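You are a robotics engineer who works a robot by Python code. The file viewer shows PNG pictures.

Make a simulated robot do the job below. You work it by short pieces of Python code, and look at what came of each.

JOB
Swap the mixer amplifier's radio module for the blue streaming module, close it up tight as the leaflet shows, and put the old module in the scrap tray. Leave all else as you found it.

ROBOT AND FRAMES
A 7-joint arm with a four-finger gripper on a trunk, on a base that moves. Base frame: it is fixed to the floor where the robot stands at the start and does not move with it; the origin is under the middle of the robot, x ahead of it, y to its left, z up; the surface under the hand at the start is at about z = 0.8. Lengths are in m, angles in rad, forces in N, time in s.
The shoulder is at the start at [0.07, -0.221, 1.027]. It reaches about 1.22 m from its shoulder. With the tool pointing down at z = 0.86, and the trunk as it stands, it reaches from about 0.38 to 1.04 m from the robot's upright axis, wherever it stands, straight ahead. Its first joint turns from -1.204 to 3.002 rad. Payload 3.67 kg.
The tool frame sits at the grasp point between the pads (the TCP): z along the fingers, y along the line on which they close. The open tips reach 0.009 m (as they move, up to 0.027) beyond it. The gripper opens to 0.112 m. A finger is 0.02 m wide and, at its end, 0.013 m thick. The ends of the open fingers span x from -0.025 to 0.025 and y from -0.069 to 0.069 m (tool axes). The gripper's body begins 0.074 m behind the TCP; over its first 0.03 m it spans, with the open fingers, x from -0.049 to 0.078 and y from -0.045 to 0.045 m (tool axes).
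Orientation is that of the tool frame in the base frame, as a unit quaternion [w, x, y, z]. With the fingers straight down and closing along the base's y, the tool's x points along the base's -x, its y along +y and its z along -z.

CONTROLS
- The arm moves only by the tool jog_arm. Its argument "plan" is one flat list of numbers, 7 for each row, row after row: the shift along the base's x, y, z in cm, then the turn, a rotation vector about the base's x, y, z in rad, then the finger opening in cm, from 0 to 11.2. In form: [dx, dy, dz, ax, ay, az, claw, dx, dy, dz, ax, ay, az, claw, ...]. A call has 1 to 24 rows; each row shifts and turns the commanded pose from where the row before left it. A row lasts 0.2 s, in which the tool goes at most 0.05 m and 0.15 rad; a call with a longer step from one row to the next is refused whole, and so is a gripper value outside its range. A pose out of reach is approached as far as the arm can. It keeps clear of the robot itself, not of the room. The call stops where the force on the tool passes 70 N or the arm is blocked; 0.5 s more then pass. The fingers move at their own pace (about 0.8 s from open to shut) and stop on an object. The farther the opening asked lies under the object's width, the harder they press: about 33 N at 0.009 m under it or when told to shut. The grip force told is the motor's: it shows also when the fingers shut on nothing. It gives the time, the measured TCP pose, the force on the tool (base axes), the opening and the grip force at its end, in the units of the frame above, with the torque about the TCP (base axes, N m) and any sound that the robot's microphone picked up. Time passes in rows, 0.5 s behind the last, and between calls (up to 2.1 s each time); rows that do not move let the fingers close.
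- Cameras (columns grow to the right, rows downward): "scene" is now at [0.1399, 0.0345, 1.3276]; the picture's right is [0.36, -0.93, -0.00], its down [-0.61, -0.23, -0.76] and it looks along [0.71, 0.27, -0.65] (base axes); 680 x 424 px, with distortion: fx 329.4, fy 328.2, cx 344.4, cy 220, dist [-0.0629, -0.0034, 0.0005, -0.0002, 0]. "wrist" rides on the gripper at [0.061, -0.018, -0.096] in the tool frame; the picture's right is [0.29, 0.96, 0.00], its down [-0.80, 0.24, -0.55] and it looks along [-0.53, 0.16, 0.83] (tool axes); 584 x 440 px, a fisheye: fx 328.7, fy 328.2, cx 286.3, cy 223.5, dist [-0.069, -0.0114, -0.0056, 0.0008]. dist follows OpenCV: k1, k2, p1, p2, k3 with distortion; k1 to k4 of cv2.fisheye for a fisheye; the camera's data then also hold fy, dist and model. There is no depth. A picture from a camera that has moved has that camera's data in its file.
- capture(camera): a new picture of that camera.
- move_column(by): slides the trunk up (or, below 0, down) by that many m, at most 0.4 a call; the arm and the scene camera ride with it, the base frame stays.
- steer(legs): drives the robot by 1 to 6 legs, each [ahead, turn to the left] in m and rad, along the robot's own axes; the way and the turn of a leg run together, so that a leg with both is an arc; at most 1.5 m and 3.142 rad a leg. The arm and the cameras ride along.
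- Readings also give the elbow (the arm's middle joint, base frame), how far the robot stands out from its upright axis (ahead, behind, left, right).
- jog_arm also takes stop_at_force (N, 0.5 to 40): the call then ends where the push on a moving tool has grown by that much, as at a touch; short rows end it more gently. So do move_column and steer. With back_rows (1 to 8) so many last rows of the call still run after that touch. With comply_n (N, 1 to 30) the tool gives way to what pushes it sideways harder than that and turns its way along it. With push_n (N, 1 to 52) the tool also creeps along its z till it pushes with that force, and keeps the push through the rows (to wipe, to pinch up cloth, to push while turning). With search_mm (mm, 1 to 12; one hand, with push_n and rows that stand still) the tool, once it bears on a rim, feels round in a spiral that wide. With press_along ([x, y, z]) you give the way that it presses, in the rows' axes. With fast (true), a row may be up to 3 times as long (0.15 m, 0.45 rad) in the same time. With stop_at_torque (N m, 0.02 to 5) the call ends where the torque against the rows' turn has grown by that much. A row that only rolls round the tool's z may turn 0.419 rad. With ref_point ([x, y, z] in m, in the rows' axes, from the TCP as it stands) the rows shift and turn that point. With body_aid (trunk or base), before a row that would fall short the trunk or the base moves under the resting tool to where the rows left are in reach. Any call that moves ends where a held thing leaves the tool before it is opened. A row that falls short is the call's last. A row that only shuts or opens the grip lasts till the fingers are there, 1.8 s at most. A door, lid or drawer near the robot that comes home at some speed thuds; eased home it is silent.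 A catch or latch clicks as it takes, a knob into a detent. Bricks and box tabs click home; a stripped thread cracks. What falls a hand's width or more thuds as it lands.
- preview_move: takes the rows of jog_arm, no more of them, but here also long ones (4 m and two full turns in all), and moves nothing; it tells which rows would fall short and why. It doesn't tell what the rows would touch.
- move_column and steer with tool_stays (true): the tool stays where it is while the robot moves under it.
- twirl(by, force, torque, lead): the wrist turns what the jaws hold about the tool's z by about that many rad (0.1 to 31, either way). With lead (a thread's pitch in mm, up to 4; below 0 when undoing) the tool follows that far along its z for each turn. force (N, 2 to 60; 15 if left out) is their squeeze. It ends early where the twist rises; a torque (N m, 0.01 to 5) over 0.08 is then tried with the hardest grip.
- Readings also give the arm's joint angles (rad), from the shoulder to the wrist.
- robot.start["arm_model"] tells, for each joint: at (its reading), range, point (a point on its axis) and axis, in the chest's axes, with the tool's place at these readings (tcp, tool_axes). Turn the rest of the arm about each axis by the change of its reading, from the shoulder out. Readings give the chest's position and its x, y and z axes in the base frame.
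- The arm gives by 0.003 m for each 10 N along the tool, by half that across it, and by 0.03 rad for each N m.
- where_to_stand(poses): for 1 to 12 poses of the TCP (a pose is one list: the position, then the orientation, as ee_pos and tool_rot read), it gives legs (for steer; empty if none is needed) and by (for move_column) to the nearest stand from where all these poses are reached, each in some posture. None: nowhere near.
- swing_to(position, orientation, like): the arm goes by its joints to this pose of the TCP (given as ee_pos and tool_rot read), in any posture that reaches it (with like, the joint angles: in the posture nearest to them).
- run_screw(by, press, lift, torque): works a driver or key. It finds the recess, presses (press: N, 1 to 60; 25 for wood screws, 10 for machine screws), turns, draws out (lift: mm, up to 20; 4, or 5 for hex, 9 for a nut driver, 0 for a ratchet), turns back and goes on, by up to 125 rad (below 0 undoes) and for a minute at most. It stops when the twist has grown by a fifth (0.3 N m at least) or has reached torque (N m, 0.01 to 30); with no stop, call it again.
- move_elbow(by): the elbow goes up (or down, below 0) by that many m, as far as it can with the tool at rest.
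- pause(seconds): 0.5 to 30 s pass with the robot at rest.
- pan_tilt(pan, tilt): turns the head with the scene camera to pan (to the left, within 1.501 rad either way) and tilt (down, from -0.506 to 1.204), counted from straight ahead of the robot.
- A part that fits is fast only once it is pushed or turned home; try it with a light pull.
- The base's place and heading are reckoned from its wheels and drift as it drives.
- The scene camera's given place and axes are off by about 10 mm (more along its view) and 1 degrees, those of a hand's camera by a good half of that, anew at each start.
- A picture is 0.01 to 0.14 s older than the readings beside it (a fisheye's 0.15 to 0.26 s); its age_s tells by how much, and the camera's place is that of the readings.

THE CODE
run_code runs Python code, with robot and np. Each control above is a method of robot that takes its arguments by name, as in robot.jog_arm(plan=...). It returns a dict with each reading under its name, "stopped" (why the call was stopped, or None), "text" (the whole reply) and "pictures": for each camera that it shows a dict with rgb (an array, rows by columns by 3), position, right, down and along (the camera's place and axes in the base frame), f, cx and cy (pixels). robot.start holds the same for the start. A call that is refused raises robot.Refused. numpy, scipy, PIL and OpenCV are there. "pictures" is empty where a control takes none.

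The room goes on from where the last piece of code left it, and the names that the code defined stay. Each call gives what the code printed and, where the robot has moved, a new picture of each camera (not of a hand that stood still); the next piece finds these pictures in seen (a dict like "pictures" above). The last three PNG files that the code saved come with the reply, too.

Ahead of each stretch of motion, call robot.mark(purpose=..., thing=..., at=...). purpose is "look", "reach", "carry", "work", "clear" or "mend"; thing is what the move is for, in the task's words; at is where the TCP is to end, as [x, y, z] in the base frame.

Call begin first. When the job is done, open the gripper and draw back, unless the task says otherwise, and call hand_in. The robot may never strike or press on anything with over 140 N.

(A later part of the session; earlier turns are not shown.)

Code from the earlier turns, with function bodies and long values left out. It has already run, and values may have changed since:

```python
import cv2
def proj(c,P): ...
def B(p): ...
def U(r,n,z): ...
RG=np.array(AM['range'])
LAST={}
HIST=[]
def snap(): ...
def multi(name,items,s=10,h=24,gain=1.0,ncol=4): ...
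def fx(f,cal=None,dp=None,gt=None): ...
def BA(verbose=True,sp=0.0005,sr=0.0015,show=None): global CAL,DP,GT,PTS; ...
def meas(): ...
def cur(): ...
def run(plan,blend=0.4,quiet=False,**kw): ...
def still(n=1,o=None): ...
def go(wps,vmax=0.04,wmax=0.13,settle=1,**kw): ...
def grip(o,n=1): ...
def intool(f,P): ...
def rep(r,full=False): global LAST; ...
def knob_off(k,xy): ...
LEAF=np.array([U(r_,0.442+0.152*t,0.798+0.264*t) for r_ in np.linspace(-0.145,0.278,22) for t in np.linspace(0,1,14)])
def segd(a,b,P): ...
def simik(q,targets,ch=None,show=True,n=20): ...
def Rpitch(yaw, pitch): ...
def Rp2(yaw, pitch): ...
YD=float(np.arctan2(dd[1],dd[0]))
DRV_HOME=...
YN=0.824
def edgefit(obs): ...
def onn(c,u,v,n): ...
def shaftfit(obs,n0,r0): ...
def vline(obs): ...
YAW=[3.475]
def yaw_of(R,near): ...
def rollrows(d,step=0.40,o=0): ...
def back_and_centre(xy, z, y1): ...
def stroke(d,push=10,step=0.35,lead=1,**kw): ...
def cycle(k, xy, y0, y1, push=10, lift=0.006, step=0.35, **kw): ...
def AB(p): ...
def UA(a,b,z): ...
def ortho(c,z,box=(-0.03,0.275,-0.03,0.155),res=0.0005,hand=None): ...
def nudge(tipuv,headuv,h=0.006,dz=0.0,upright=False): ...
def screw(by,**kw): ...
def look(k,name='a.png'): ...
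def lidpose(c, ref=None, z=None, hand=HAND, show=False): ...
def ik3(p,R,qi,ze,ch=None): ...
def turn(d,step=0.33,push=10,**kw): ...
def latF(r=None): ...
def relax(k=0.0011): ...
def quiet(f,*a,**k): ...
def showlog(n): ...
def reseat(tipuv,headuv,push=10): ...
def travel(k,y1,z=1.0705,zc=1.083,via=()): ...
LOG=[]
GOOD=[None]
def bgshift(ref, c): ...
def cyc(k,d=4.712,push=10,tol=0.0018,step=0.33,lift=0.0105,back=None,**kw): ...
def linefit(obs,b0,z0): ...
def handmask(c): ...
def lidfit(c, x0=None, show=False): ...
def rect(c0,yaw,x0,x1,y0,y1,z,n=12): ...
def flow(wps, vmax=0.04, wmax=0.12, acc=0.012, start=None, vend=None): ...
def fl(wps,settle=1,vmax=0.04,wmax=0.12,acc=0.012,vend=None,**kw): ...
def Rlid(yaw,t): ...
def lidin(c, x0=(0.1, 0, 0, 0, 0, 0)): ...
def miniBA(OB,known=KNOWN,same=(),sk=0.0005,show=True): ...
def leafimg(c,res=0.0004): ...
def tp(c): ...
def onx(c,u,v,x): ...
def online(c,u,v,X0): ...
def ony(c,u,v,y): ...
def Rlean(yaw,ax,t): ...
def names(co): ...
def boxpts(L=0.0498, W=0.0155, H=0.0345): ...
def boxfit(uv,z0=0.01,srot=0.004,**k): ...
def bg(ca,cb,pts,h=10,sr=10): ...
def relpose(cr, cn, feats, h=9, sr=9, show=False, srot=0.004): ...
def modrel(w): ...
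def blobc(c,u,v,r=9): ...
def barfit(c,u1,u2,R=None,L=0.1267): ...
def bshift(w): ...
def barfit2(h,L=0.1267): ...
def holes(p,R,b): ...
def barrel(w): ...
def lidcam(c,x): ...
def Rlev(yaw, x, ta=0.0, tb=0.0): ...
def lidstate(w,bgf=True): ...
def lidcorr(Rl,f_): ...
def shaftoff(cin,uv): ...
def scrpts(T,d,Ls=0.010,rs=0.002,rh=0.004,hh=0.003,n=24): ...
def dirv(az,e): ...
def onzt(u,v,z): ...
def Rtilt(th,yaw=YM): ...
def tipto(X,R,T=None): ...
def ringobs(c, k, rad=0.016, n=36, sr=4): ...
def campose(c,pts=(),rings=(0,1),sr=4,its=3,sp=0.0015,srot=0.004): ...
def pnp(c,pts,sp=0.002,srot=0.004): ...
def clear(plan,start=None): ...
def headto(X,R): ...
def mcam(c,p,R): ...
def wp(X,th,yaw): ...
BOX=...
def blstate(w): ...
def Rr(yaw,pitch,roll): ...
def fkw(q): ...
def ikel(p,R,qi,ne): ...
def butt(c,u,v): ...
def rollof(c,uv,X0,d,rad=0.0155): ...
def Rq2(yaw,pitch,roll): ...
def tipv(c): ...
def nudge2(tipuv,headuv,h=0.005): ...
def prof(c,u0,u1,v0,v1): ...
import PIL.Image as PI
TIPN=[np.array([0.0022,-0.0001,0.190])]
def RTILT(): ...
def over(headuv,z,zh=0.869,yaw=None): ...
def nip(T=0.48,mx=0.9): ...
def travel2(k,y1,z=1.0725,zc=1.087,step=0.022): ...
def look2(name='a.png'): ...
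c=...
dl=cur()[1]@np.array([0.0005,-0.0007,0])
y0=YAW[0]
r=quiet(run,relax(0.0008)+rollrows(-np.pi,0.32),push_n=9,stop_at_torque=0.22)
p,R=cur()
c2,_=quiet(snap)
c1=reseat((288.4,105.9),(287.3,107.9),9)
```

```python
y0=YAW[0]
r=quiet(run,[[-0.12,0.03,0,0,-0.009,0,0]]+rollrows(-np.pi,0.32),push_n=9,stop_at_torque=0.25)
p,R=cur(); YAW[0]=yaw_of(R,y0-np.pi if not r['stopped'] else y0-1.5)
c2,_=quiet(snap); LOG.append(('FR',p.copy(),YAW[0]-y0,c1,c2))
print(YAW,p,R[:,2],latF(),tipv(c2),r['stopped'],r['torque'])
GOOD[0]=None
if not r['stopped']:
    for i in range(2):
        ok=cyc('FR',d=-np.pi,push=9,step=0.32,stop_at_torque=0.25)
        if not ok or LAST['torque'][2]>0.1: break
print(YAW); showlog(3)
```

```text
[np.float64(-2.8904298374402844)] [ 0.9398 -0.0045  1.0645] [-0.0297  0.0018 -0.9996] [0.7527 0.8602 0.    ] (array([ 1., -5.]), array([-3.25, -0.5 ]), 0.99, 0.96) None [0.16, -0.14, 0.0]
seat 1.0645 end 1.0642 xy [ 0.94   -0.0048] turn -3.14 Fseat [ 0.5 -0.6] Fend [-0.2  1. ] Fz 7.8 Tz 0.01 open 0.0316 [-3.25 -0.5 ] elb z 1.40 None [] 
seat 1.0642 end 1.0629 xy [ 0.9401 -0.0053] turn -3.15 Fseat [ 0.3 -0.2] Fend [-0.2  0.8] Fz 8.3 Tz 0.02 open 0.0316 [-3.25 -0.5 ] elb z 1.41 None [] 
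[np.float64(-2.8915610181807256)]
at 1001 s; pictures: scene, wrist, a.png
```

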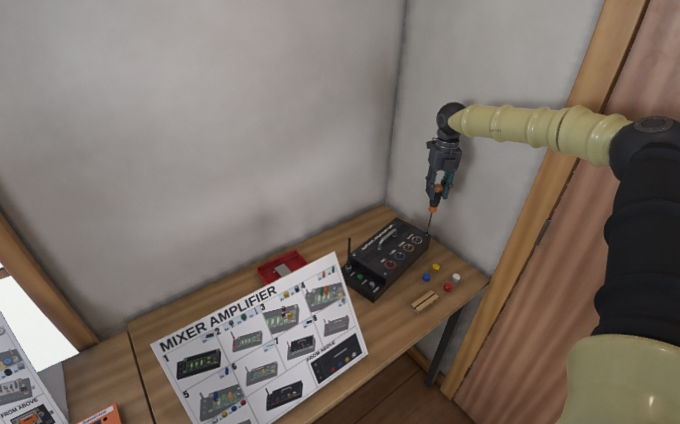

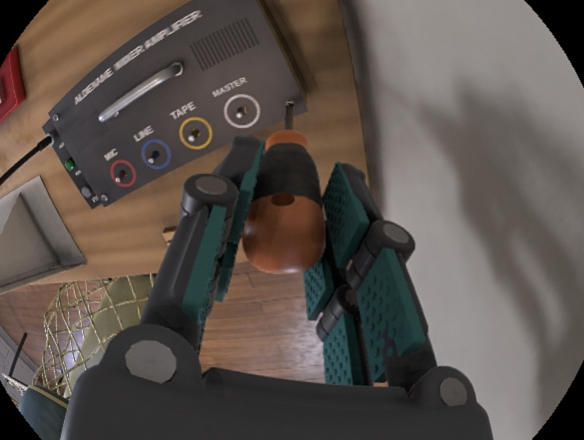

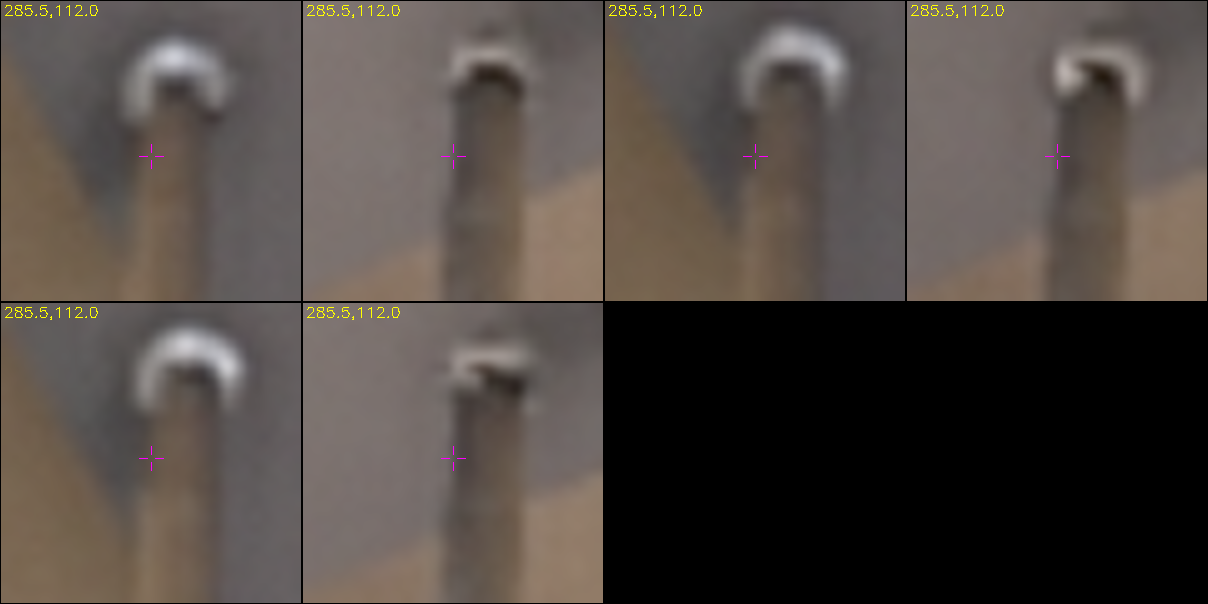

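```python
for i in range(5):
    ok=cyc('FR',d=-np.pi,push=10 if i>2 else 9,step=0.32 if i<3 else 0.29,stop_at_torque=0.25)
    if not ok or LAST['torque'][2]>0.1: break
print(YAW); showlog(i+1)
```

```text
seat 1.0635 end 1.0628 xy [ 0.9412 -0.006 ] turn -3.14 Fseat [-0.5 -0.8] Fend [-0.6  0.9] Fz 8.9 Tz 0.03 open 0.0316 [-3.   -0.75] elb z 1.42 None [] 
seat 1.0626 end 1.0628 xy [ 0.9399 -0.0055] turn -3.14 Fseat [0.2 0.1] Fend [-0.3  1.4] Fz 7.6 Tz 0.0 open 0.0316 [-3.   -0.75] elb z 1.42 None [] 
seat 1.0624 end 1.0632 xy [ 0.9406 -0.0059] turn -3.15 Fseat [-0.2  0.3] Fend [-0.1  1.3] Fz 5.7 Tz -0.01 open 0.0316 [-3. -1.] elb z 1.42 None [] 
seat 1.0620 end 1.0614 xy [ 0.9423 -0.0047] turn -3.14 Fseat [ 0.2 -0.2] Fend [-0.5 -0.4] Fz 8.6 Tz 0.03 open 0.0316 [-2.5 -1.5] elb z 1.43 None [] reseat [1.6 1.4] from 1.0651
NOT SEATED z0 1.0614 z 1.0647 [-0.2151 -1.1828  0.    ] None reseat [ 0.3 -0.1] from 1.0648
[np.float64(0.25332442652723675)]
at 1033 s; pictures: scene, wrist, a.png
```

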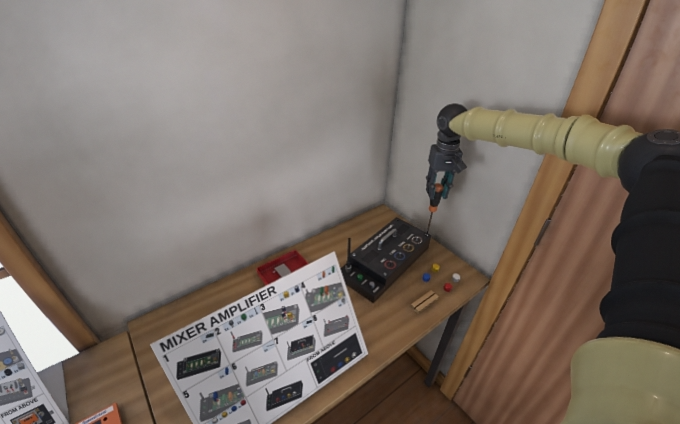

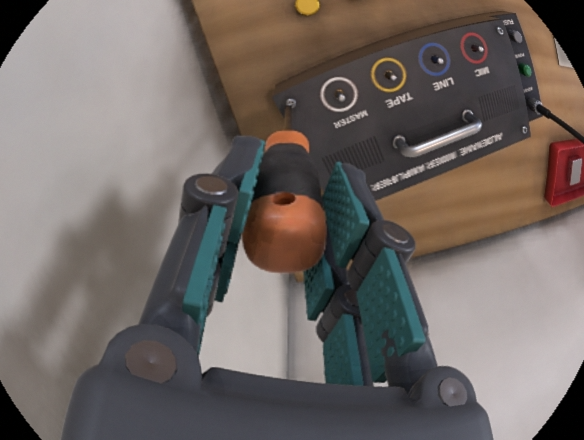

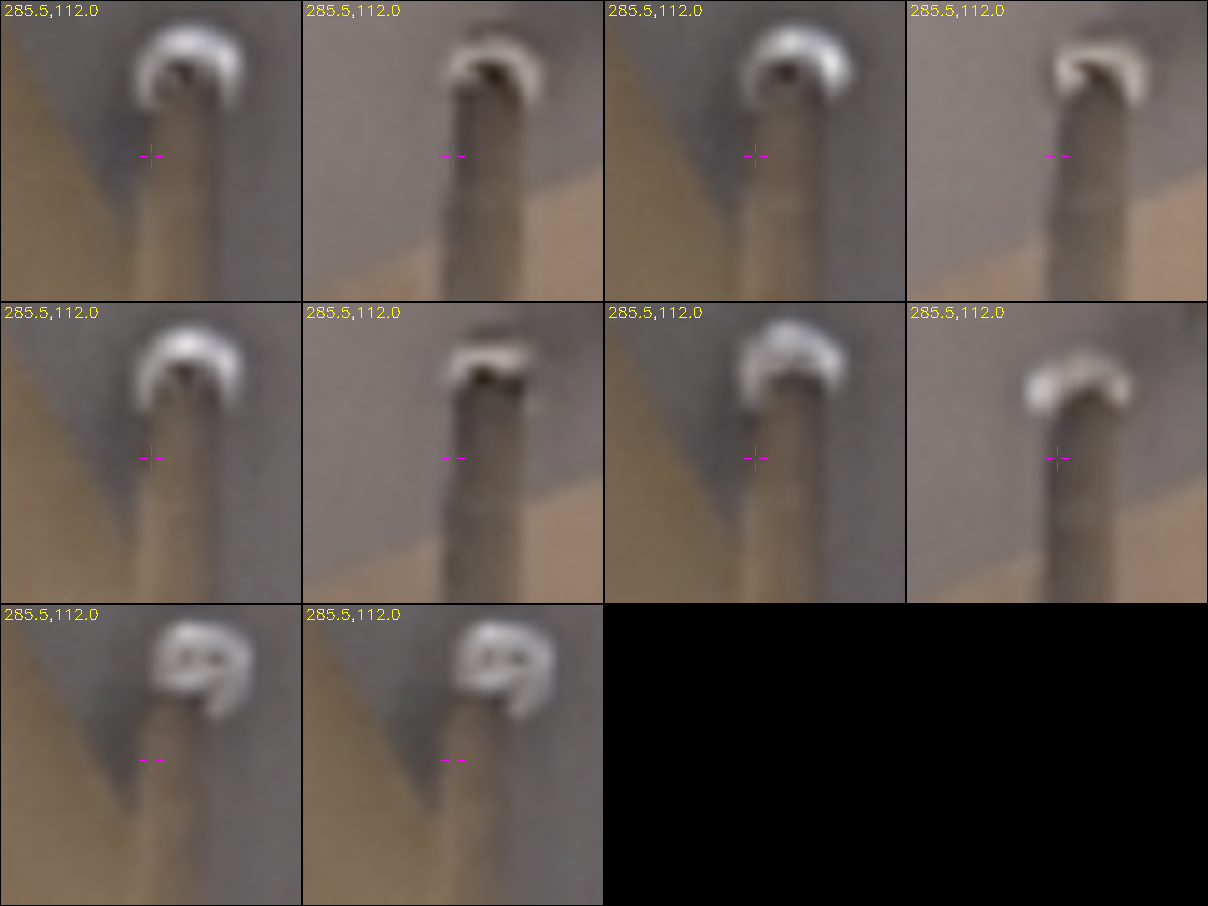

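```python
print(tipv(LOG[-1][3]), cur())
c1=reseat((288.3,105.3),(290.1,102.9),9); print(latF(),tipv(c1))
multi('a.png',[(LOG[-1][3],285.5,110),(c1,285.5,110)],s=14,h=30,gain=1.6,ncol=2)
```

```text
(array([ 0.5 , -5.25]), array([-2.  , -1.25]), 0.99, 0.94) (array([ 0.9402, -0.0056,  1.0647]), array([[-0.9671, -0.2515,  0.0377],
       [-0.2516,  0.9678,  0.0001],
       [-0.0365, -0.0093, -0.9993]]))
nudge [-0.003  -0.0011 -0.0001]
 | p [ 0.9384 -0.0069  1.061 ] B [0.7009 0.624 ] yaw 0.253 z [ 0.041  0.009 -0.999] F [1.1, 0.8, 7.8] T [0.09, 0.01, 0.01] open 0.0316 grip 32.8 elbB [0.59 0.16 1.39] q [ 1.98  1.1   0.88  1.3   1.82  1.29 -2.69]
    ['mean force: [0.29, 0.98, 3.69]']
   meas [ 0.9384 -0.0075  1.0615] pred [ 0.9379 -0.0075  1.0684]
[-0.0538  0.4839  0.    ] (array([ 0.5 , -5.25]), array([-2.25, -1.25]), 0.99, 0.94)
at 1035 s; pictures: scene, wrist, a.png
```

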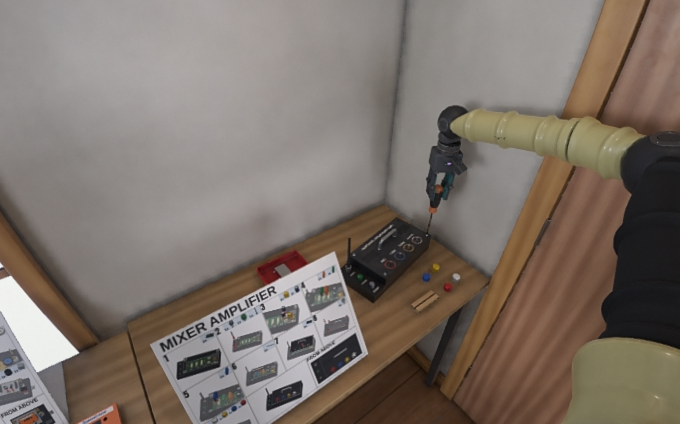

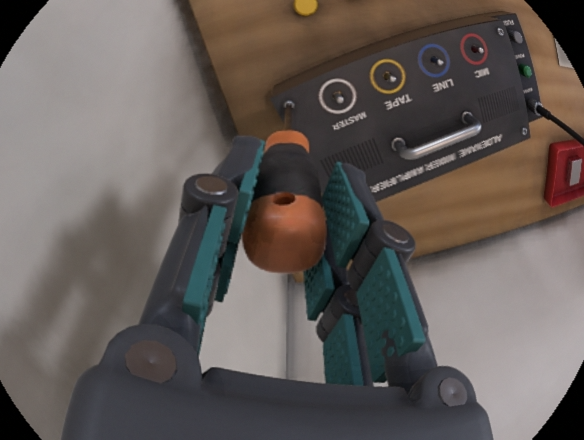

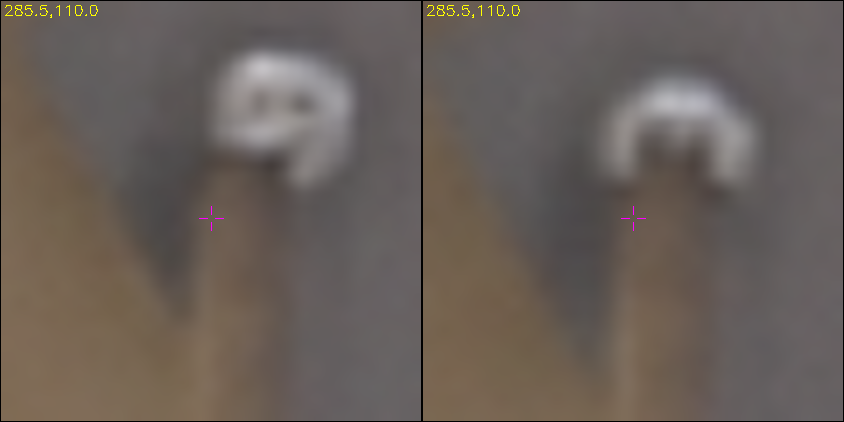

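```python
y0=YAW[0]
r=run([[0.13,0.15,0,-0.007,0.007,0,0]]+rollrows(-np.pi,0.27),push_n=10,stop_at_torque=0.25)
p,R=cur(); YAW[0]=yaw_of(R,y0-np.pi if not r['stopped'] else y0-1.5)
c2,_=quiet(snap); LOG.append(('FR',p.copy(),YAW[0]-y0,c1,c2))
print(YAW,latF(),tipv(c2))
if r['stopped'] and 'torque grew' in r['stopped']:
    c3=nip()
    multi('a.png',[(c1,285.5,110),(c2,285.5,110),(c3,285.5,110)],s=12,h=30,gain=1.6,ncol=3)
else: showlog(1)
```

```text
| p [ 0.9411 -0.0056  1.0615] B [0.702  0.6268] yaw -2.862 z [-0.025  0.005 -1.   ] F [1.0, -0.6, 8.7] T [-0.11, -0.1, 0.79] open 0.0318 grip 32.3 elbB [0.58 0.19 1.42] q [2.08 1.01 0.66 1.23 2.01 1.25 0.34]
   meas [ 0.941  -0.0046  1.0615] pred [ 0.9397 -0.006   1.0615]
[np.float64(-2.862914322655992)] [ 0.5376 -0.5914  0.    ] (array([ 3.75, -4.  ]), array([-8., -1.]), 0.98, 0.85)
at 1038 s; pictures: scene, wrist, a.png
```

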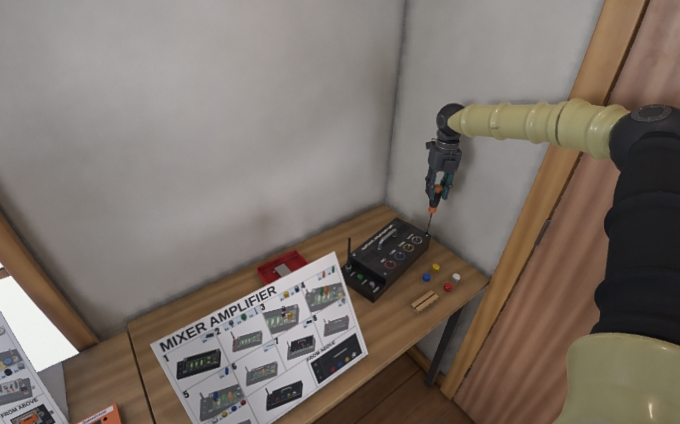

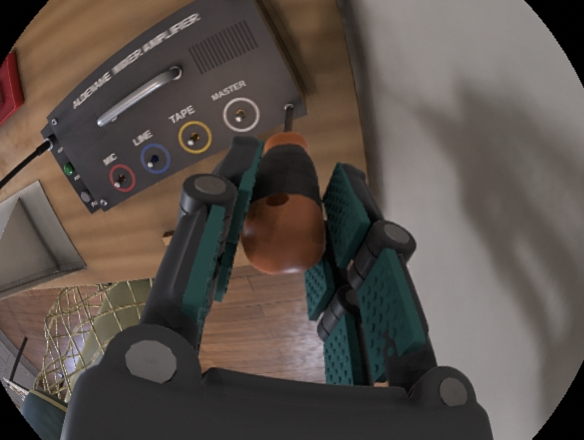

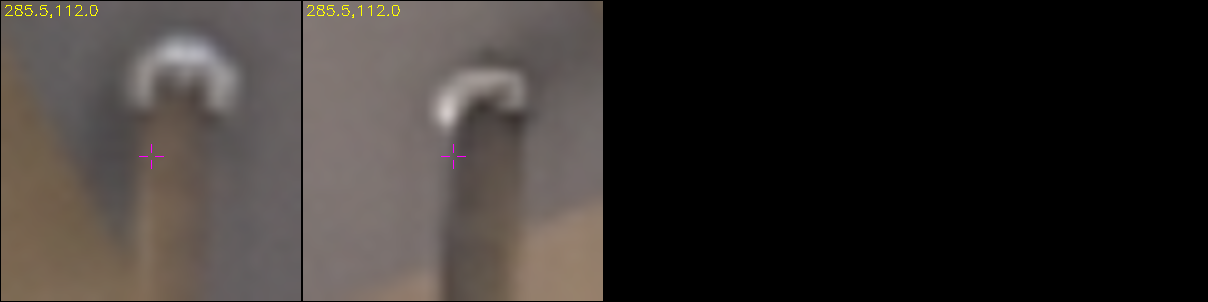

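```python
print(LAST['text'])
print(len(HIST)); 
for i,h_ in enumerate(HIST[:14]): print(i,np.round(h_[0]['position'],2),np.round(h_[0]['along'],2),np.round(h_[1]['position'],2),np.round(h_[1]['along'],2))
import os; print([f for f in os.listdir('.') if f.endswith('png')]); print(LEAF)
```

```text
0.14 -0.83] [0.04 0.14 1.46] [ 0.76  0.14 -0.63]
8 [ 0.71 -0.06  0.92] [ 0.53 -0.14 -0.83] [0.04 0.14 1.46] [ 0.76  0.14 -0.63]
9 [ 0.71 -0.06  0.92] [ 0.53 -0.14 -0.83] [0.04 0.14 1.46] [ 0.76  0.14 -0.63]
10 [0.76 0.1  1.02] [ 0.53 -0.14 -0.83] [0.04 0.14 1.46] [ 0.76  0.14 -0.63]
11 [0.76 0.1  0.99] [ 0.53 -0.14 -0.83] [0.04 0.14 1.46] [ 0.76  0.14 -0.63]
12 [0.76 0.1  0.99] [ 0.53 -0.14 -0.83] [0.04 0.14 1.46] [ 0.76  0.14 -0.63]
13 [0.74 0.   0.92] [ 0.54 -0.14 -0.83] [0.04 0.14 1.46] [ 0.76  0.14 -0.63]
['l2.png', 'a.png', 'c.png', 's.png', 'w.png', 'n.png', 'l.png', 'o.png', 'm.png', 'b.png']
[[0.1887 0.4252 0.798 ]
 [0.1966 0.4338 0.8183]
 [0.2044 0.4425 0.8386]
 [0.2123 0.4512 0.8589]
 [0.2201 0.4599 0.8792]
 [0.2279 0.4685 0.8995]
 [0.2358 0.4772 0.9198]
 [0.2436 0.4859 0.9402]
 [0.2515 0.4946 0.9605]
 [0.2593 0.5032 0.9808]
 [0.2671 0.5119 1.0011]
 [0.275  0.5206 1.0214]
 [0.2828 0.5293 1.0417]
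 [0.2907 0.5379 1.062 ]
 [0.2037 0.4117 0.798 ]
 [0.2115 0.4203 0.8183]
 [0.2194 0.429  0.8386]
 [0.2272 0.4377 0.8589]
 [0.235  0.4464 0.8792]
 [0.2429 0.455  0.8995]
 [0.2507 0.4637 0.9198]
 [0.2586 0.4724 0.9402]
 [0.2664 0.4811 0.9605]
 [0.2742 0.4897 0.9808]
 [0.2821 0.4984 1.0011]
 [0.2899 0.5071 1.0214]
 [0.2978 0.5158 1.0417]
 [0.3056 0.5244 1.062 ]
 [0.2186 0.3982 0.798 ]
 [0.2265 0.4068 0.8183]
 [0.2343 0.4155 0.8386]
 [0.2422 0.4242 0.8589]
 [0.25   0.4329 0.8792]
 [0.2578 0.4415 0.8995]
 [0.2657 0.4502 0.9198]
 [0.2735 0.4589 0.9402]
 [0.2813 0.4676 0.9605]
 [0.2892 0.4762 0.9808]
 [0.297  0.4849 1.0011]
 [0.3049 0.4936 1.0214]
 [0.3127 0.5023 1.0417]
 [0.3205 0.5109 1.062 ]
 [0.2336 0.3846 0.798 ]
 [0.2414 0.3933 0.8183]
 [0.2493 0.402  0.8386]
 [0.2571 0.4107 0.8589]
 [0.2649 0.4194 0.8792]
 [0.2728 0.428  0.8995]
 [0.2806 0.4367 0.9198]
 [0.2885 0.4454 0.9402]
 [0.2963 0.4541 0.9605]
 [0.3041 0.4627 0.9808]
 [0.312  0.4714 1.0011]
 [0.3198 0.4801 1.0214]
 [0.3277 0.4888 1.0417]
 [0.3355 0.4974 1.062 ]
 [0.2485 0.3711 0.798 ]
 [0.2564 0.3798 0.8183]
 [0.2642 0.3885 0.8386]
 [0.272  0.3972 0.8589]
 [0.2799 0.4058 0.8792]
 [0.2877 0.4145 0.8995]
 [0.2956 0.4232 0.9198]
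 [0.3034 0.4319 0.9402]
 [0.3112 0.4405 0.9605]
 [0.3191 0.4492 0.9808]
 [0.3269 0.4579 1.0011]
 [0.3348 0.4666 1.0214]
 [0.3426 0.4752 1.0417]
 [0.3504 0.4839 1.062 ]
 [0.2635 0.3576 0.798 ]
 [0.2713 0.3663 0.8183]
 [0.2792 0.375  0.8386]
 [0.287  0.3837 0.8589]
 [0.2948 0.3923 0.8792]
 [0.3027 0.401  0.8995]
 [0.3105 0.4097 0.9198]
 [0.3183 0.4184 0.9402]
 [0.3262 0.427  0.9605]
 [0.334  0.4357 0.9808]
 [0.3419 0.4444 1.0011]
 [0.3497 0.4531 1.0214]
 [0.3575 0.4617 1.0417]
 [0.3654 0.4704 1.062 ]
 [0.2784 0.3441 0.798 ]
 [0.2863 0.3528 0.8183]
 [0.2941 0.3615 0.8386]
 [0.3019 0.3702 0.8589]
 [0.3098 0.3788 0.8792]
 [0.3176 0.3875 0.8995]
 [0.3255 0.3962 0.9198]
 [0.3333 0.4049 0.9402]
 [0.3411 0.4135 0.9605]
 [0.349  0.4222 0.9808]
 [0.3568 0.4309 1.0011]
 [0.3646 0.4396 1.0214]
 [0.3725 0.4482 1.0417]
 [0.3803 0.4569 1.062 ]
 [0.2934 0.3306 0.798 ]
 [0.3012 0.3393 0.8183]
 [0.309  0.348  0.8386]
 [0.3169 0.3567 0.8589]
 [0.3247 0.3653 0.8792]
 [0.3326 0.374  0.8995]
 [0.3404 0.3827 0.9198]
 [0.3482 0.3914 0.9402]
 [0.3561 0.4    0.9605]
 [0.3639 0.4087 0.9808]
 [0.3718 0.4174 1.0011]
 [0.3796 0.4261 1.0214]
 [0.3874 0.4347 1.0417]
 [0.3953 0.4434 1.062 ]
 [0.3083 0.3171 0.798 ]
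 [0.3161 0.3258 0.8183]
 [0.324  0.3345 0.8386]
 [0.3318 0.3432 0.8589]
 [0.3397 0.3518 0.8792]
 [0.3475 0.3605 0.8995]
 [0.3553 0.3692 0.9198]
 [0.3632 0.3779 0.9402]
 [0.371  0.3865 0.9605]
 [0.3789 0.3952 0.9808]
 [0.3867 0.4039 1.0011]
 [0.3945 0.4126 1.0214]
 [0.4024 0.4212 1.0417]
 [0.4102 0.4299 1.062 ]
 [0.3233 0.3036 0.798 ]
 [0.3311 0.3123 0.8183]
 [0.3389 0.321  0.8386]
 [0.3468 0.3296 0.8589]
 [0.3546 0.3383 0.8792]
 [0.3625 0.347  0.8995]
 [0.3703 0.3557 0.9198]
 [0.3781 0.3643 0.9402]
 [0.386  0.373  0.9605]
 [0.3938 0.3817 0.9808]
 [0.4016 0.3904 1.0011]
 [0.4095 0.3991 1.0214]
 [0.4173 0.4077 1.0417]
 [0.4252 0.4164 1.062 ]
 [0.3382 0.2901 0.798 ]
 [0.346  0.2988 0.8183]
 [0.3539 0.3075 0.8386]
 [0.3617 0.3161 0.8589]
 [0.3696 0.3248 0.8792]
 [0.3774 0.3335 0.8995]
 [0.3852 0.3422 0.9198]
 [0.3931 0.3508 0.9402]
 [0.4009 0.3595 0.9605]
 [0.4088 0.3682 0.9808]
 [0.4166 0.3769 1.0011]
 [0.4244 0.3855 1.0214]
 [0.4323 0.3942 1.0417]
 [0.4401 0.4029 1.062 ]
 [0.3531 0.2766 0.798 ]
 [0.361  0.2853 0.8183]
 [0.3688 0.294  0.8386]
 [0.3767 0.3026 0.8589]
 [0.3845 0.3113 0.8792]
 [0.3923 0.32   0.8995]
 [0.4002 0.3287 0.9198]
 [0.408  0.3373 0.9402]
 [0.4159 0.346  0.9605]
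 [0.4237 0.3547 0.9808]
 [0.4315 0.3634 1.0011]
 [0.4394 0.372  1.0214]
 [0.4472 0.3807 1.0417]
 [0.4551 0.3894 1.062 ]
 [0.3681 0.2631 0.798 ]
 [0.3759 0.2718 0.8183]
 [0.3838 0.2805 0.8386]
 [0.3916 0.2891 0.8589]
 [0.3994 0.2978 0.8792]
 [0.4073 0.3065 0.8995]
 [0.4151 0.3152 0.9198]
 [0.423  0.3238 0.9402]
 [0.4308 0.3325 0.9605]
 [0.4386 0.3412 0.9808]
 [0.4465 0.3499 1.0011]
 [0.4543 0.3585 1.0214]
 [0.4622 0.3672 1.0417]
 [0.47   0.3759 1.062 ]
 [0.383  0.2496 0.798 ]
 [0.3909 0.2583 0.8183]
 [0.3987 0.267  0.8386]
 [0.4066 0.2756 0.8589]
 [0.4144 0.2843 0.8792]
 [0.4222 0.293  0.8995]
 [0.4301 0.3017 0.9198]
 [0.4379 0.3103 0.9402]
 [0.4457 0.319  0.9605]
 [0.4536 0.3277 0.9808]
 [0.4614 0.3364 1.0011]
 [0.4693 0.345  1.0214]
 [0.4771 0.3537 1.0417]
 [0.4849 0.3624 1.062 ]
 [0.398  0.2361 0.798 ]
 [0.4058 0.2448 0.8183]
 [0.4137 0.2535 0.8386]
 [0.4215 0.2621 0.8589]
 [0.4293 0.2708 0.8792]
 [0.4372 0.2795 0.8995]
 [0.445  0.2882 0.9198]
 [0.4529 0.2968 0.9402]
 [0.4607 0.3055 0.9605]
 [0.4685 0.3142 0.9808]
 [0.4764 0.3229 1.0011]
 [0.4842 0.3315 1.0214]
 [0.492  0.3402 1.0417]
 [0.4999 0.3489 1.062 ]
 [0.4129 0.2226 0.798 ]
 [0.4208 0.2313 0.8183]
 [0.4286 0.2399 0.8386]
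 [0.4364 0.2486 0.8589]
 [0.4443 0.2573 0.8792]
 [0.4521 0.266  0.8995]
 [0.46   0.2746 0.9198]
 [0.4678 0.2833 0.9402]
 [0.4756 0.292  0.9605]
 [0.4835 0.3007 0.9808]
 [0.4913 0.3093 1.0011]
 [0.4992 0.318  1.0214]
 [0.507  0.3267 1.0417]
 [0.5148 0.3354 1.062 ]
 [0.4279 0.2091 0.798 ]
 [0.4357 0.2178 0.8183]
 [0.4436 0.2264 0.8386]
 [0.4514 0.2351 0.8589]
 [0.4592 0.2438 0.8792]
 [0.4671 0.2525 0.8995]
 [0.4749 0.2611 0.9198]
 [0.4827 0.2698 0.9402]
 [0.4906 0.2785 0.9605]
 [0.4984 0.2872 0.9808]
 [0.5063 0.2958 1.0011]
 [0.5141 0.3045 1.0214]
 [0.5219 0.3132 1.0417]
 [0.5298 0.3219 1.062 ]
 [0.4428 0.1956 0.798 ]
 [0.4507 0.2043 0.8183]
 [0.4585 0.2129 0.8386]
 [0.4663 0.2216 0.8589]
 [0.4742 0.2303 0.8792]
 [0.482  0.239  0.8995]
 [0.4899 0.2476 0.9198]
 [0.4977 0.2563 0.9402]
 [0.5055 0.265  0.9605]
 [0.5134 0.2737 0.9808]
 [0.5212 0.2823 1.0011]
 [0.529  0.291  1.0214]
 [0.5369 0.2997 1.0417]
 [0.5447 0.3084 1.062 ]
 [0.4578 0.1821 0.798 ]
 [0.4656 0.1908 0.8183]
 [0.4734 0.1994 0.8386]
 [0.4813 0.2081 0.8589]
 [0.4891 0.2168 0.8792]
 [0.497  0.2255 0.8995]
 [0.5048 0.2341 0.9198]
 [0.5126 0.2428 0.9402]
 [0.5205 0.2515 0.9605]
 [0.5283 0.2602 0.9808]
 [0.5362 0.2688 1.0011]
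 [0.544  0.2775 1.0214]
 [0.5518 0.2862 1.0417]
 [0.5597 0.2949 1.062 ]
 [0.4727 0.1686 0.798 ]
 [0.4805 0.1773 0.8183]
 [0.4884 0.1859 0.8386]
 [0.4962 0.1946 0.8589]
 [0.5041 0.2033 0.8792]
 [0.5119 0.212  0.8995]
 [0.5197 0.2206 0.9198]
 [0.5276 0.2293 0.9402]
 [0.5354 0.238  0.9605]
 [0.5433 0.2467 0.9808]
 [0.5511 0.2553 1.0011]
 [0.5589 0.264  1.0214]
 [0.5668 0.2727 1.0417]
 [0.5746 0.2814 1.062 ]
 [0.4877 0.1551 0.798 ]
 [0.4955 0.1637 0.8183]
 [0.5033 0.1724 0.8386]
 [0.5112 0.1811 0.8589]
 [0.519  0.1898 0.8792]
 [0.5268 0.1984 0.8995]
 [0.5347 0.2071 0.9198]
 [0.5425 0.2158 0.9402]
 [0.5504 0.2245 0.9605]
 [0.5582 0.2332 0.9808]
 [0.566  0.2418 1.0011]
 [0.5739 0.2505 1.0214]
 [0.5817 0.2592 1.0417]
 [0.5896 0.2679 1.062 ]
 [0.5026 0.1416 0.798 ]
 [0.5104 0.1502 0.8183]
 [0.5183 0.1589 0.8386]
 [0.5261 0.1676 0.8589]
 [0.534  0.1763 0.8792]
 [0.5418 0.1849 0.8995]
 [0.5496 0.1936 0.9198]
 [0.5575 0.2023 0.9402]
 [0.5653 0.211  0.9605]
 [0.5732 0.2196 0.9808]
 [0.581  0.2283 1.0011]
 [0.5888 0.237  1.0214]
 [0.5967 0.2457 1.0417]
 [0.6045 0.2543 1.062 ]]
at 1038 s; pictures: none, as the robot has not moved
```

```python
print(LAST['text'])
cs=quiet(snap)[1]
L0=[U(-0.145,0.594,1.062),U(0.278,0.594,1.062),U(0.278,0.442,0.80),U(-0.145,0.442,0.80)]
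def leafview(cams,W=1600,H=1150):
    s_,t_=np.meshgrid(np.linspace(-0.03,1.03,W),np.linspace(-0.03,1.03,H))
    X=(np.array(L0[0])[None,None]+s_[...,None]*(np.array(L0[1])-L0[0])+t_[...,None]*(np.array(L0[3])-L0[0])).reshape(-1,3)
    acc=0
    for cc in cams:
        uv_=proj(cc,X).astype(np.float32).reshape(H,W,2)
        acc=acc+cv2.remap(cc['rgb'].astype(np.float32),uv_[...,0],uv_[...,1],cv2.INTER_LANCZOS4)
    return np.clip(acc/len(cams),0,255).astype(np.uint8)
PI.fromarray(leafview([cs])).save('a.png')
```

```text
clock: 1038.3
ee_pos: [0.9411, -0.0056, 1.0615]
tool_rot: [-0.004, 0.99, 0.139, -0.012]
wrist_force: [1.0, -0.6, 8.7]
torque: [-0.11, -0.1, 0.79]
opening: 0.0318
grasp_force: 32.3
joint angles: [2.075, 1.011, 0.66, 1.23, 2.014, 1.253, 0.344]
elbow: [0.5555, -0.2506, 1.4245]
joints allow a turn about the tool's z of: [2.967, -3.316]
trunk travel left (down, up): [-0.757, 0.083]
robot x, y, heading: [-0.0951, 0.0893, 0.606]
stands out: [0.887, 0.28, 0.3, 0.753]
chest position: [-0.0955, 0.0923, 1.3093]
chest axes: [[0.8232, 0.5677, 0.0003], [-0.5677, 0.8232, 0.0005], [0.0, -0.0006, 1.0]]
head pan, tilt: [-0.421, 0.679]
at 1038 s; pictures: a.png
```

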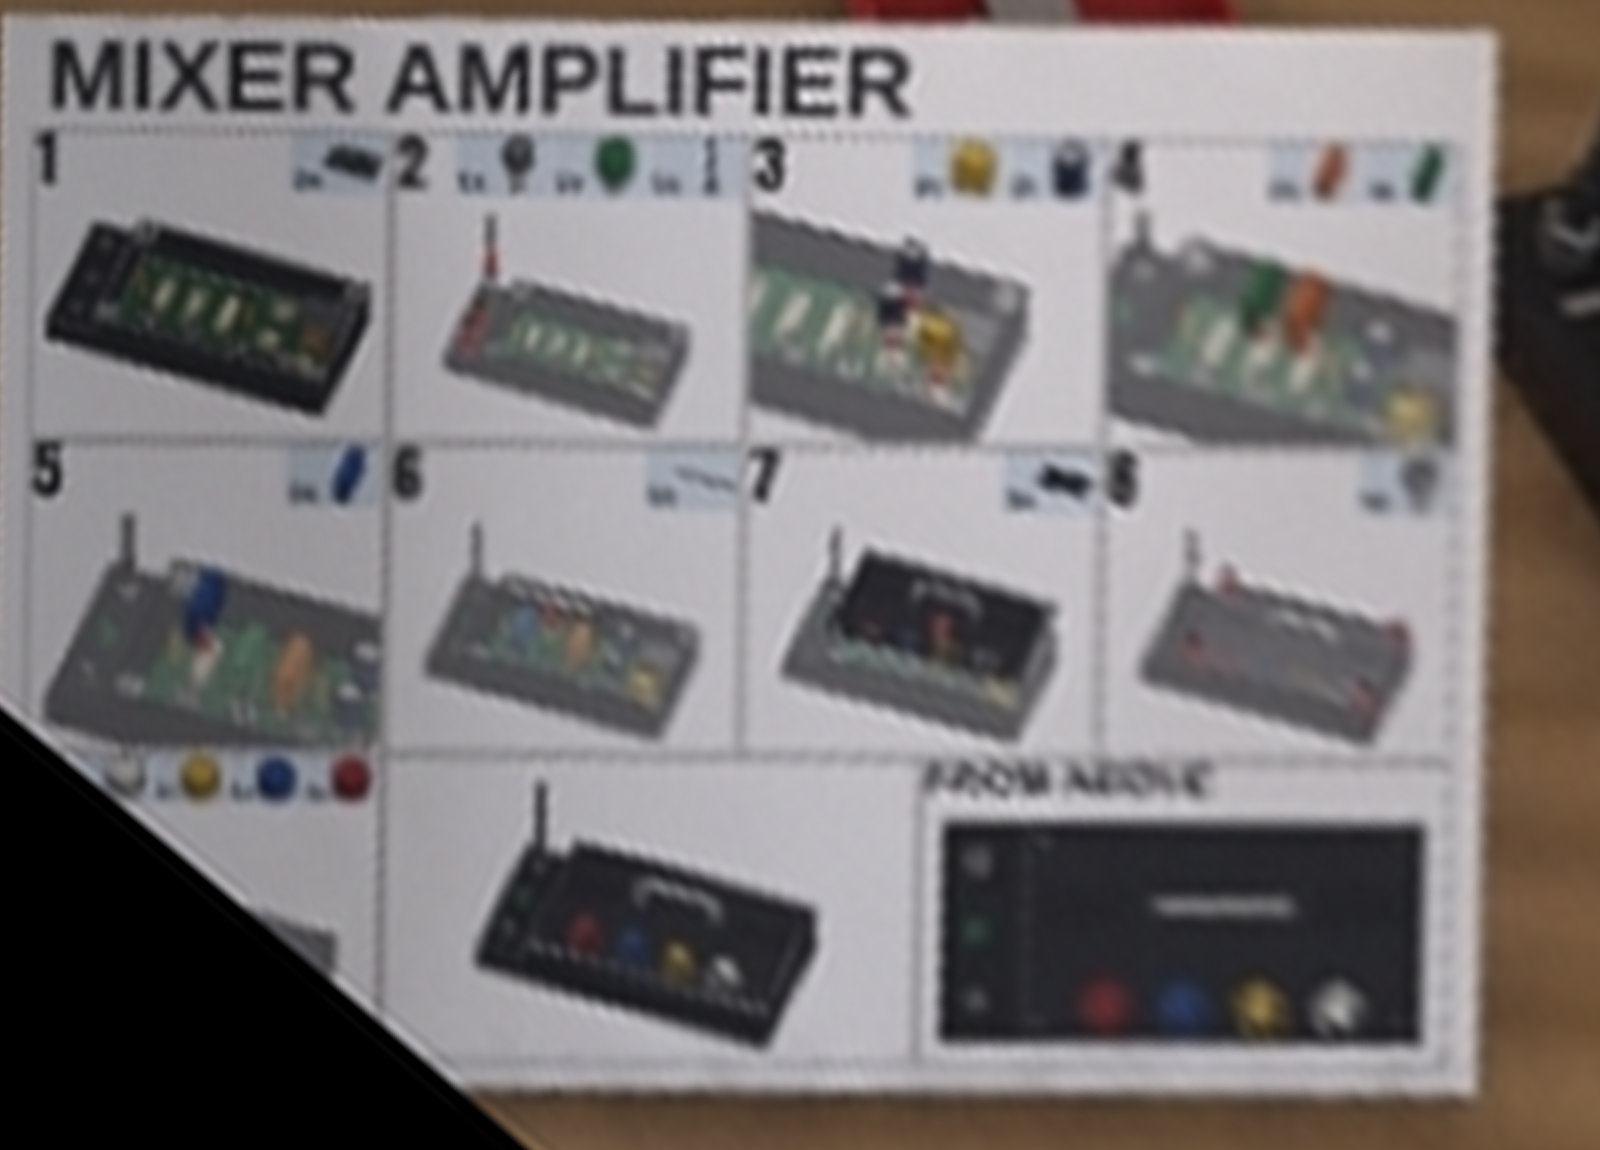

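View /tmp

```text
4.0K	/tmp
```

```python
print(DRV_HOME,YD,YN,RG, BOX)
for i,h_ in enumerate(HIST):
    if 178<i<197: print(i,np.round(B(h_[0]['p']),4),np.round(h_[0]['R'][:,2],2),np.round(h_[0]['R'][:,0],2),h_[0]['open'])
```

```text
(array([0.5618, 0.4756, 0.8283]), array([[ 0.7901,  0.6129, -0.0003],
       [ 0.6129, -0.7901, -0.0005],
       [-0.0006,  0.0002, -1.    ]])) 0.6569075947073338 0.824 [[-1.1519  2.9671]
 [-0.4014  2.5656]
 [-2.5656  2.5656]
 [ 0.0349  2.5133]
 [-2.8623  2.8623]
 [-2.0071  2.0071]
 [-3.002   3.002 ]] [((-0.049, -0.047, -0.16), (0.04, 0.047, -0.074)), ((-0.028, -0.043, -0.08), (0.028, 0.043, -0.06)), ((-0.028, -0.035, -0.06), (0.028, 0.035, -0.04)), ((-0.028, -0.028, -0.04), (0.028, 0.028, -0.01)), ((-0.025, -0.019, -0.01), (0.025, 0.019, 0.0275)), ((0.04, -0.042, -0.104), (0.079, 0.002, -0.082)), ((0.04, -0.042, -0.135), (0.092, 0.002, -0.104))]
179 [0.4448 0.698  0.9045] [ 0.13  0.81 -0.57] [-0.19 -0.55 -0.82] 0.0091
180 [0.4449 0.6987 0.9048] [ 0.13  0.81 -0.57] [-0.19 -0.55 -0.82] 0.0163
181 [0.3676 0.2981 0.8502] [ 0.68  0.74 -0.04] [0.03 0.02 1.  ] 0.0495
182 [0.3685 0.3644 0.816 ] [ 0.66  0.75 -0.04] [0.02 0.04 1.  ] 0.0495
183 [0.3698 0.3664 0.816 ] [ 0.65  0.76 -0.04] [ 0.37 -0.27  0.89] 0.0316
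184 [0.4609 0.5801 1.0881] [ 0.  0. -1.] [-0.61  0.79  0.  ] 0.0316
185 [0.461  0.5797 1.0655] [ 0.  0. -1.] [-0.61  0.8   0.  ] 0.0316
186 [0.4616 0.5805 1.0647] [ 0. -0. -1.] [-0.61  0.8  -0.  ] 0.0316
187 [0.4616 0.5805 1.0647] [ 0. -0. -1.] [-0.61  0.8  -0.  ] 0.0316
188 [0.4607 0.5806 1.0642] [ 0. -0. -1.] [ 0.05 -1.    0.  ] 0.0316
189 [0.4614 0.5797 1.0632] [-0. -0. -1.] [-1.   -0.04  0.  ] 0.0316
190 [0.4598 0.5804 1.062 ] [ 0.01 -0.   -1.  ] [ 0.05 -1.    0.  ] 0.0316
191 [0.4605 0.58   1.0609] [ 0.   -0.01 -1.  ] [-1.   -0.04 -0.  ] 0.0316
192 [0.4607 0.5807 1.0607] [ 0.01  0.   -1.  ] [ 0.04 -1.    0.  ] 0.0316
193 [0.4602 0.5791 1.0612] [ 0. -0. -1.] [-1.   -0.04 -0.  ] 0.0316
194 [0.4625 0.5795 1.0604] [ 0.    0.01 -1.  ] [ 0.43 -0.91 -0.  ] 0.0316
195 [0.4602 0.5811 1.06  ] [ 0. -0. -1.] [-0.91 -0.42 -0.  ] 0.0316
196 [0.4608 0.5789 1.0595] [ 0.01  0.   -1.  ] [ 0.42 -0.91  0.  ] 0.0316
at 1038 s; pictures: none, as the robot has not moved
```

```python
qn=np.array(LAST['joint angles']); p,R=cur()
YL=0.84
P1=[(p+[0,0,0.035],R),
    (U(.60,.54,1.10),Rq2(.45,.12,0)),
    (U(.48,.44,1.04),Rq2(.75,.75,0)),
    (U(.40,.385,.93),Rq2(YL,1.35,0)),
    (U(.365,.366,.85),Rp2(YL,np.pi/2-0.04)),
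    (U(.365,.366,.817),Rp2(YL,np.pi/2-0.04))]
q1=simik(qn,P1)
for pp,RR in P1: print('tip',np.round(B(pp+RR@TIPN[0]),3))
P2=[(U(.365,.305,.8145),Rp2(YL,np.pi/2-0.04)),(U(.365,.33,.848),Rp2(YL,.7)),(U(.365,.385,.853),Rp2(YL,.12)),(U(.365,.408,.828),Rp2(YL,0))]
q2=simik(q1,P2)
RD_=DRV_HOME[1]
P3=[(U(.365,.425,.97),Rp2(YL,0)),(U(.37,.48,1.07),Rp2(YL,0)),(U(.33,.62,1.125),Rp2(YL,0)),(U(.2,.72,1.1),RD_),(U(.12,.735,1.0),RD_),(DRV_HOME[0],RD_)]
q3=simik(q2,P3)
print(B(DRV_HOME[0]))
```

```text
[2.12 1.01 0.66 1.23 2.01 1.3  0.34] elb [0.58 0.18 1.44] maxr 0.58 fore 0.475 hand 0.423 lim 0.70 j6 1.26
[2.4  1.27 0.58 1.75 1.7  1.25 0.52] elb [0.61 0.04 1.42] maxr 0.61 fore 0.412 hand 0.327 lim 0.56 j6 1.24
[2.45 1.98 0.63 2.32 1.   1.   0.4 ] elb [ 0.55 -0.18  1.15] maxr 0.62 fore 0.374 hand 0.226 lim 0.19 j6 1.00
[2.31 2.42 0.37 2.31 0.67 0.18 0.08] elb [ 0.38 -0.31  1.03] maxr 0.55 fore 0.349 hand 0.151 lim 0.13 j6 0.18
[ 2.33  2.49  0.16  2.16  0.58 -0.19 -0.01] elb [ 0.35 -0.32  1.  ] maxr 0.38 fore 0.316 hand 0.110 lim 0.07 j6 0.01
[ 2.36  2.49  0.11  2.09  0.57 -0.25 -0.01] elb [ 0.35 -0.31  0.99] maxr 0.35 fore 0.311 hand 0.101 lim 0.07 j6 0.20
tip [0.699 0.628 0.907]
tip [0.61  0.564 0.912]
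tip [0.492 0.571 0.904]
tip [0.4   0.571 0.892]
tip [0.365 0.556 0.846]
tip [0.365 0.556 0.813]
[ 2.21  2.47  0.16  2.11  0.56 -0.36  0.  ] elb [ 0.35 -0.35  1.04] maxr 0.35 fore 0.311 hand 0.101 lim 0.08 j6 0.25
[2.33 2.33 0.33 2.41 0.65 0.88 0.21] elb [ 0.42 -0.29  1.04] maxr 0.42 fore 0.342 hand 0.132 lim 0.08 j6 0.01
[ 2.96  2.08 -0.12  2.27  0.93  1.56  0.42] elb [ 0.54 -0.09  1.05] maxr 0.54 fore 0.227 hand 0.106 lim 0.00 j6 0.92
[ 3.13  2.15 -0.27  2.16  0.94  1.68  0.4 ] elb [ 0.52 -0.04  1.02] maxr 0.54 fore 0.178 hand 0.093 lim -0.16 j6 1.56
[ 3.32  2.12 -0.19  2.25  1.15  1.91  0.48] elb [0.55 0.   1.05] maxr 0.55 fore 0.178 hand 0.093 lim -0.36 j6 1.70
[ 3.64  2.19 -0.26  2.17  1.26  2.11  0.51] elb [0.55 0.1  1.05] maxr 0.55 fore 0.230 hand 0.123 lim -0.67 j6 1.92
[ 3.99  2.43 -0.48  1.9   1.16  2.22  0.51] elb [0.49 0.26 1.07] maxr 0.55 fore 0.238 hand 0.064 lim -1.02 j6 2.12
[ 4.09  2.69 -0.62  1.73  1.    2.2   0.76] elb [0.39 0.37 1.05] maxr 0.49 fore 0.134 hand 0.061 lim -1.12 j6 2.20
[ 4.    2.78 -0.72  1.69  0.89  2.08  0.8 ] elb [0.35 0.37 1.01] maxr 0.39 fore 0.068 hand 0.126 lim -1.12 j6 2.08
[ 3.85  2.78 -0.82  1.59  0.75  1.84  0.75] elb [0.33 0.32 0.95] maxr 0.35 fore 0.005 hand 0.136 lim -1.03 j6 1.84
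[0.098  0.7296 0.8283]
at 1038 s; pictures: none, as the robot has not moved
```

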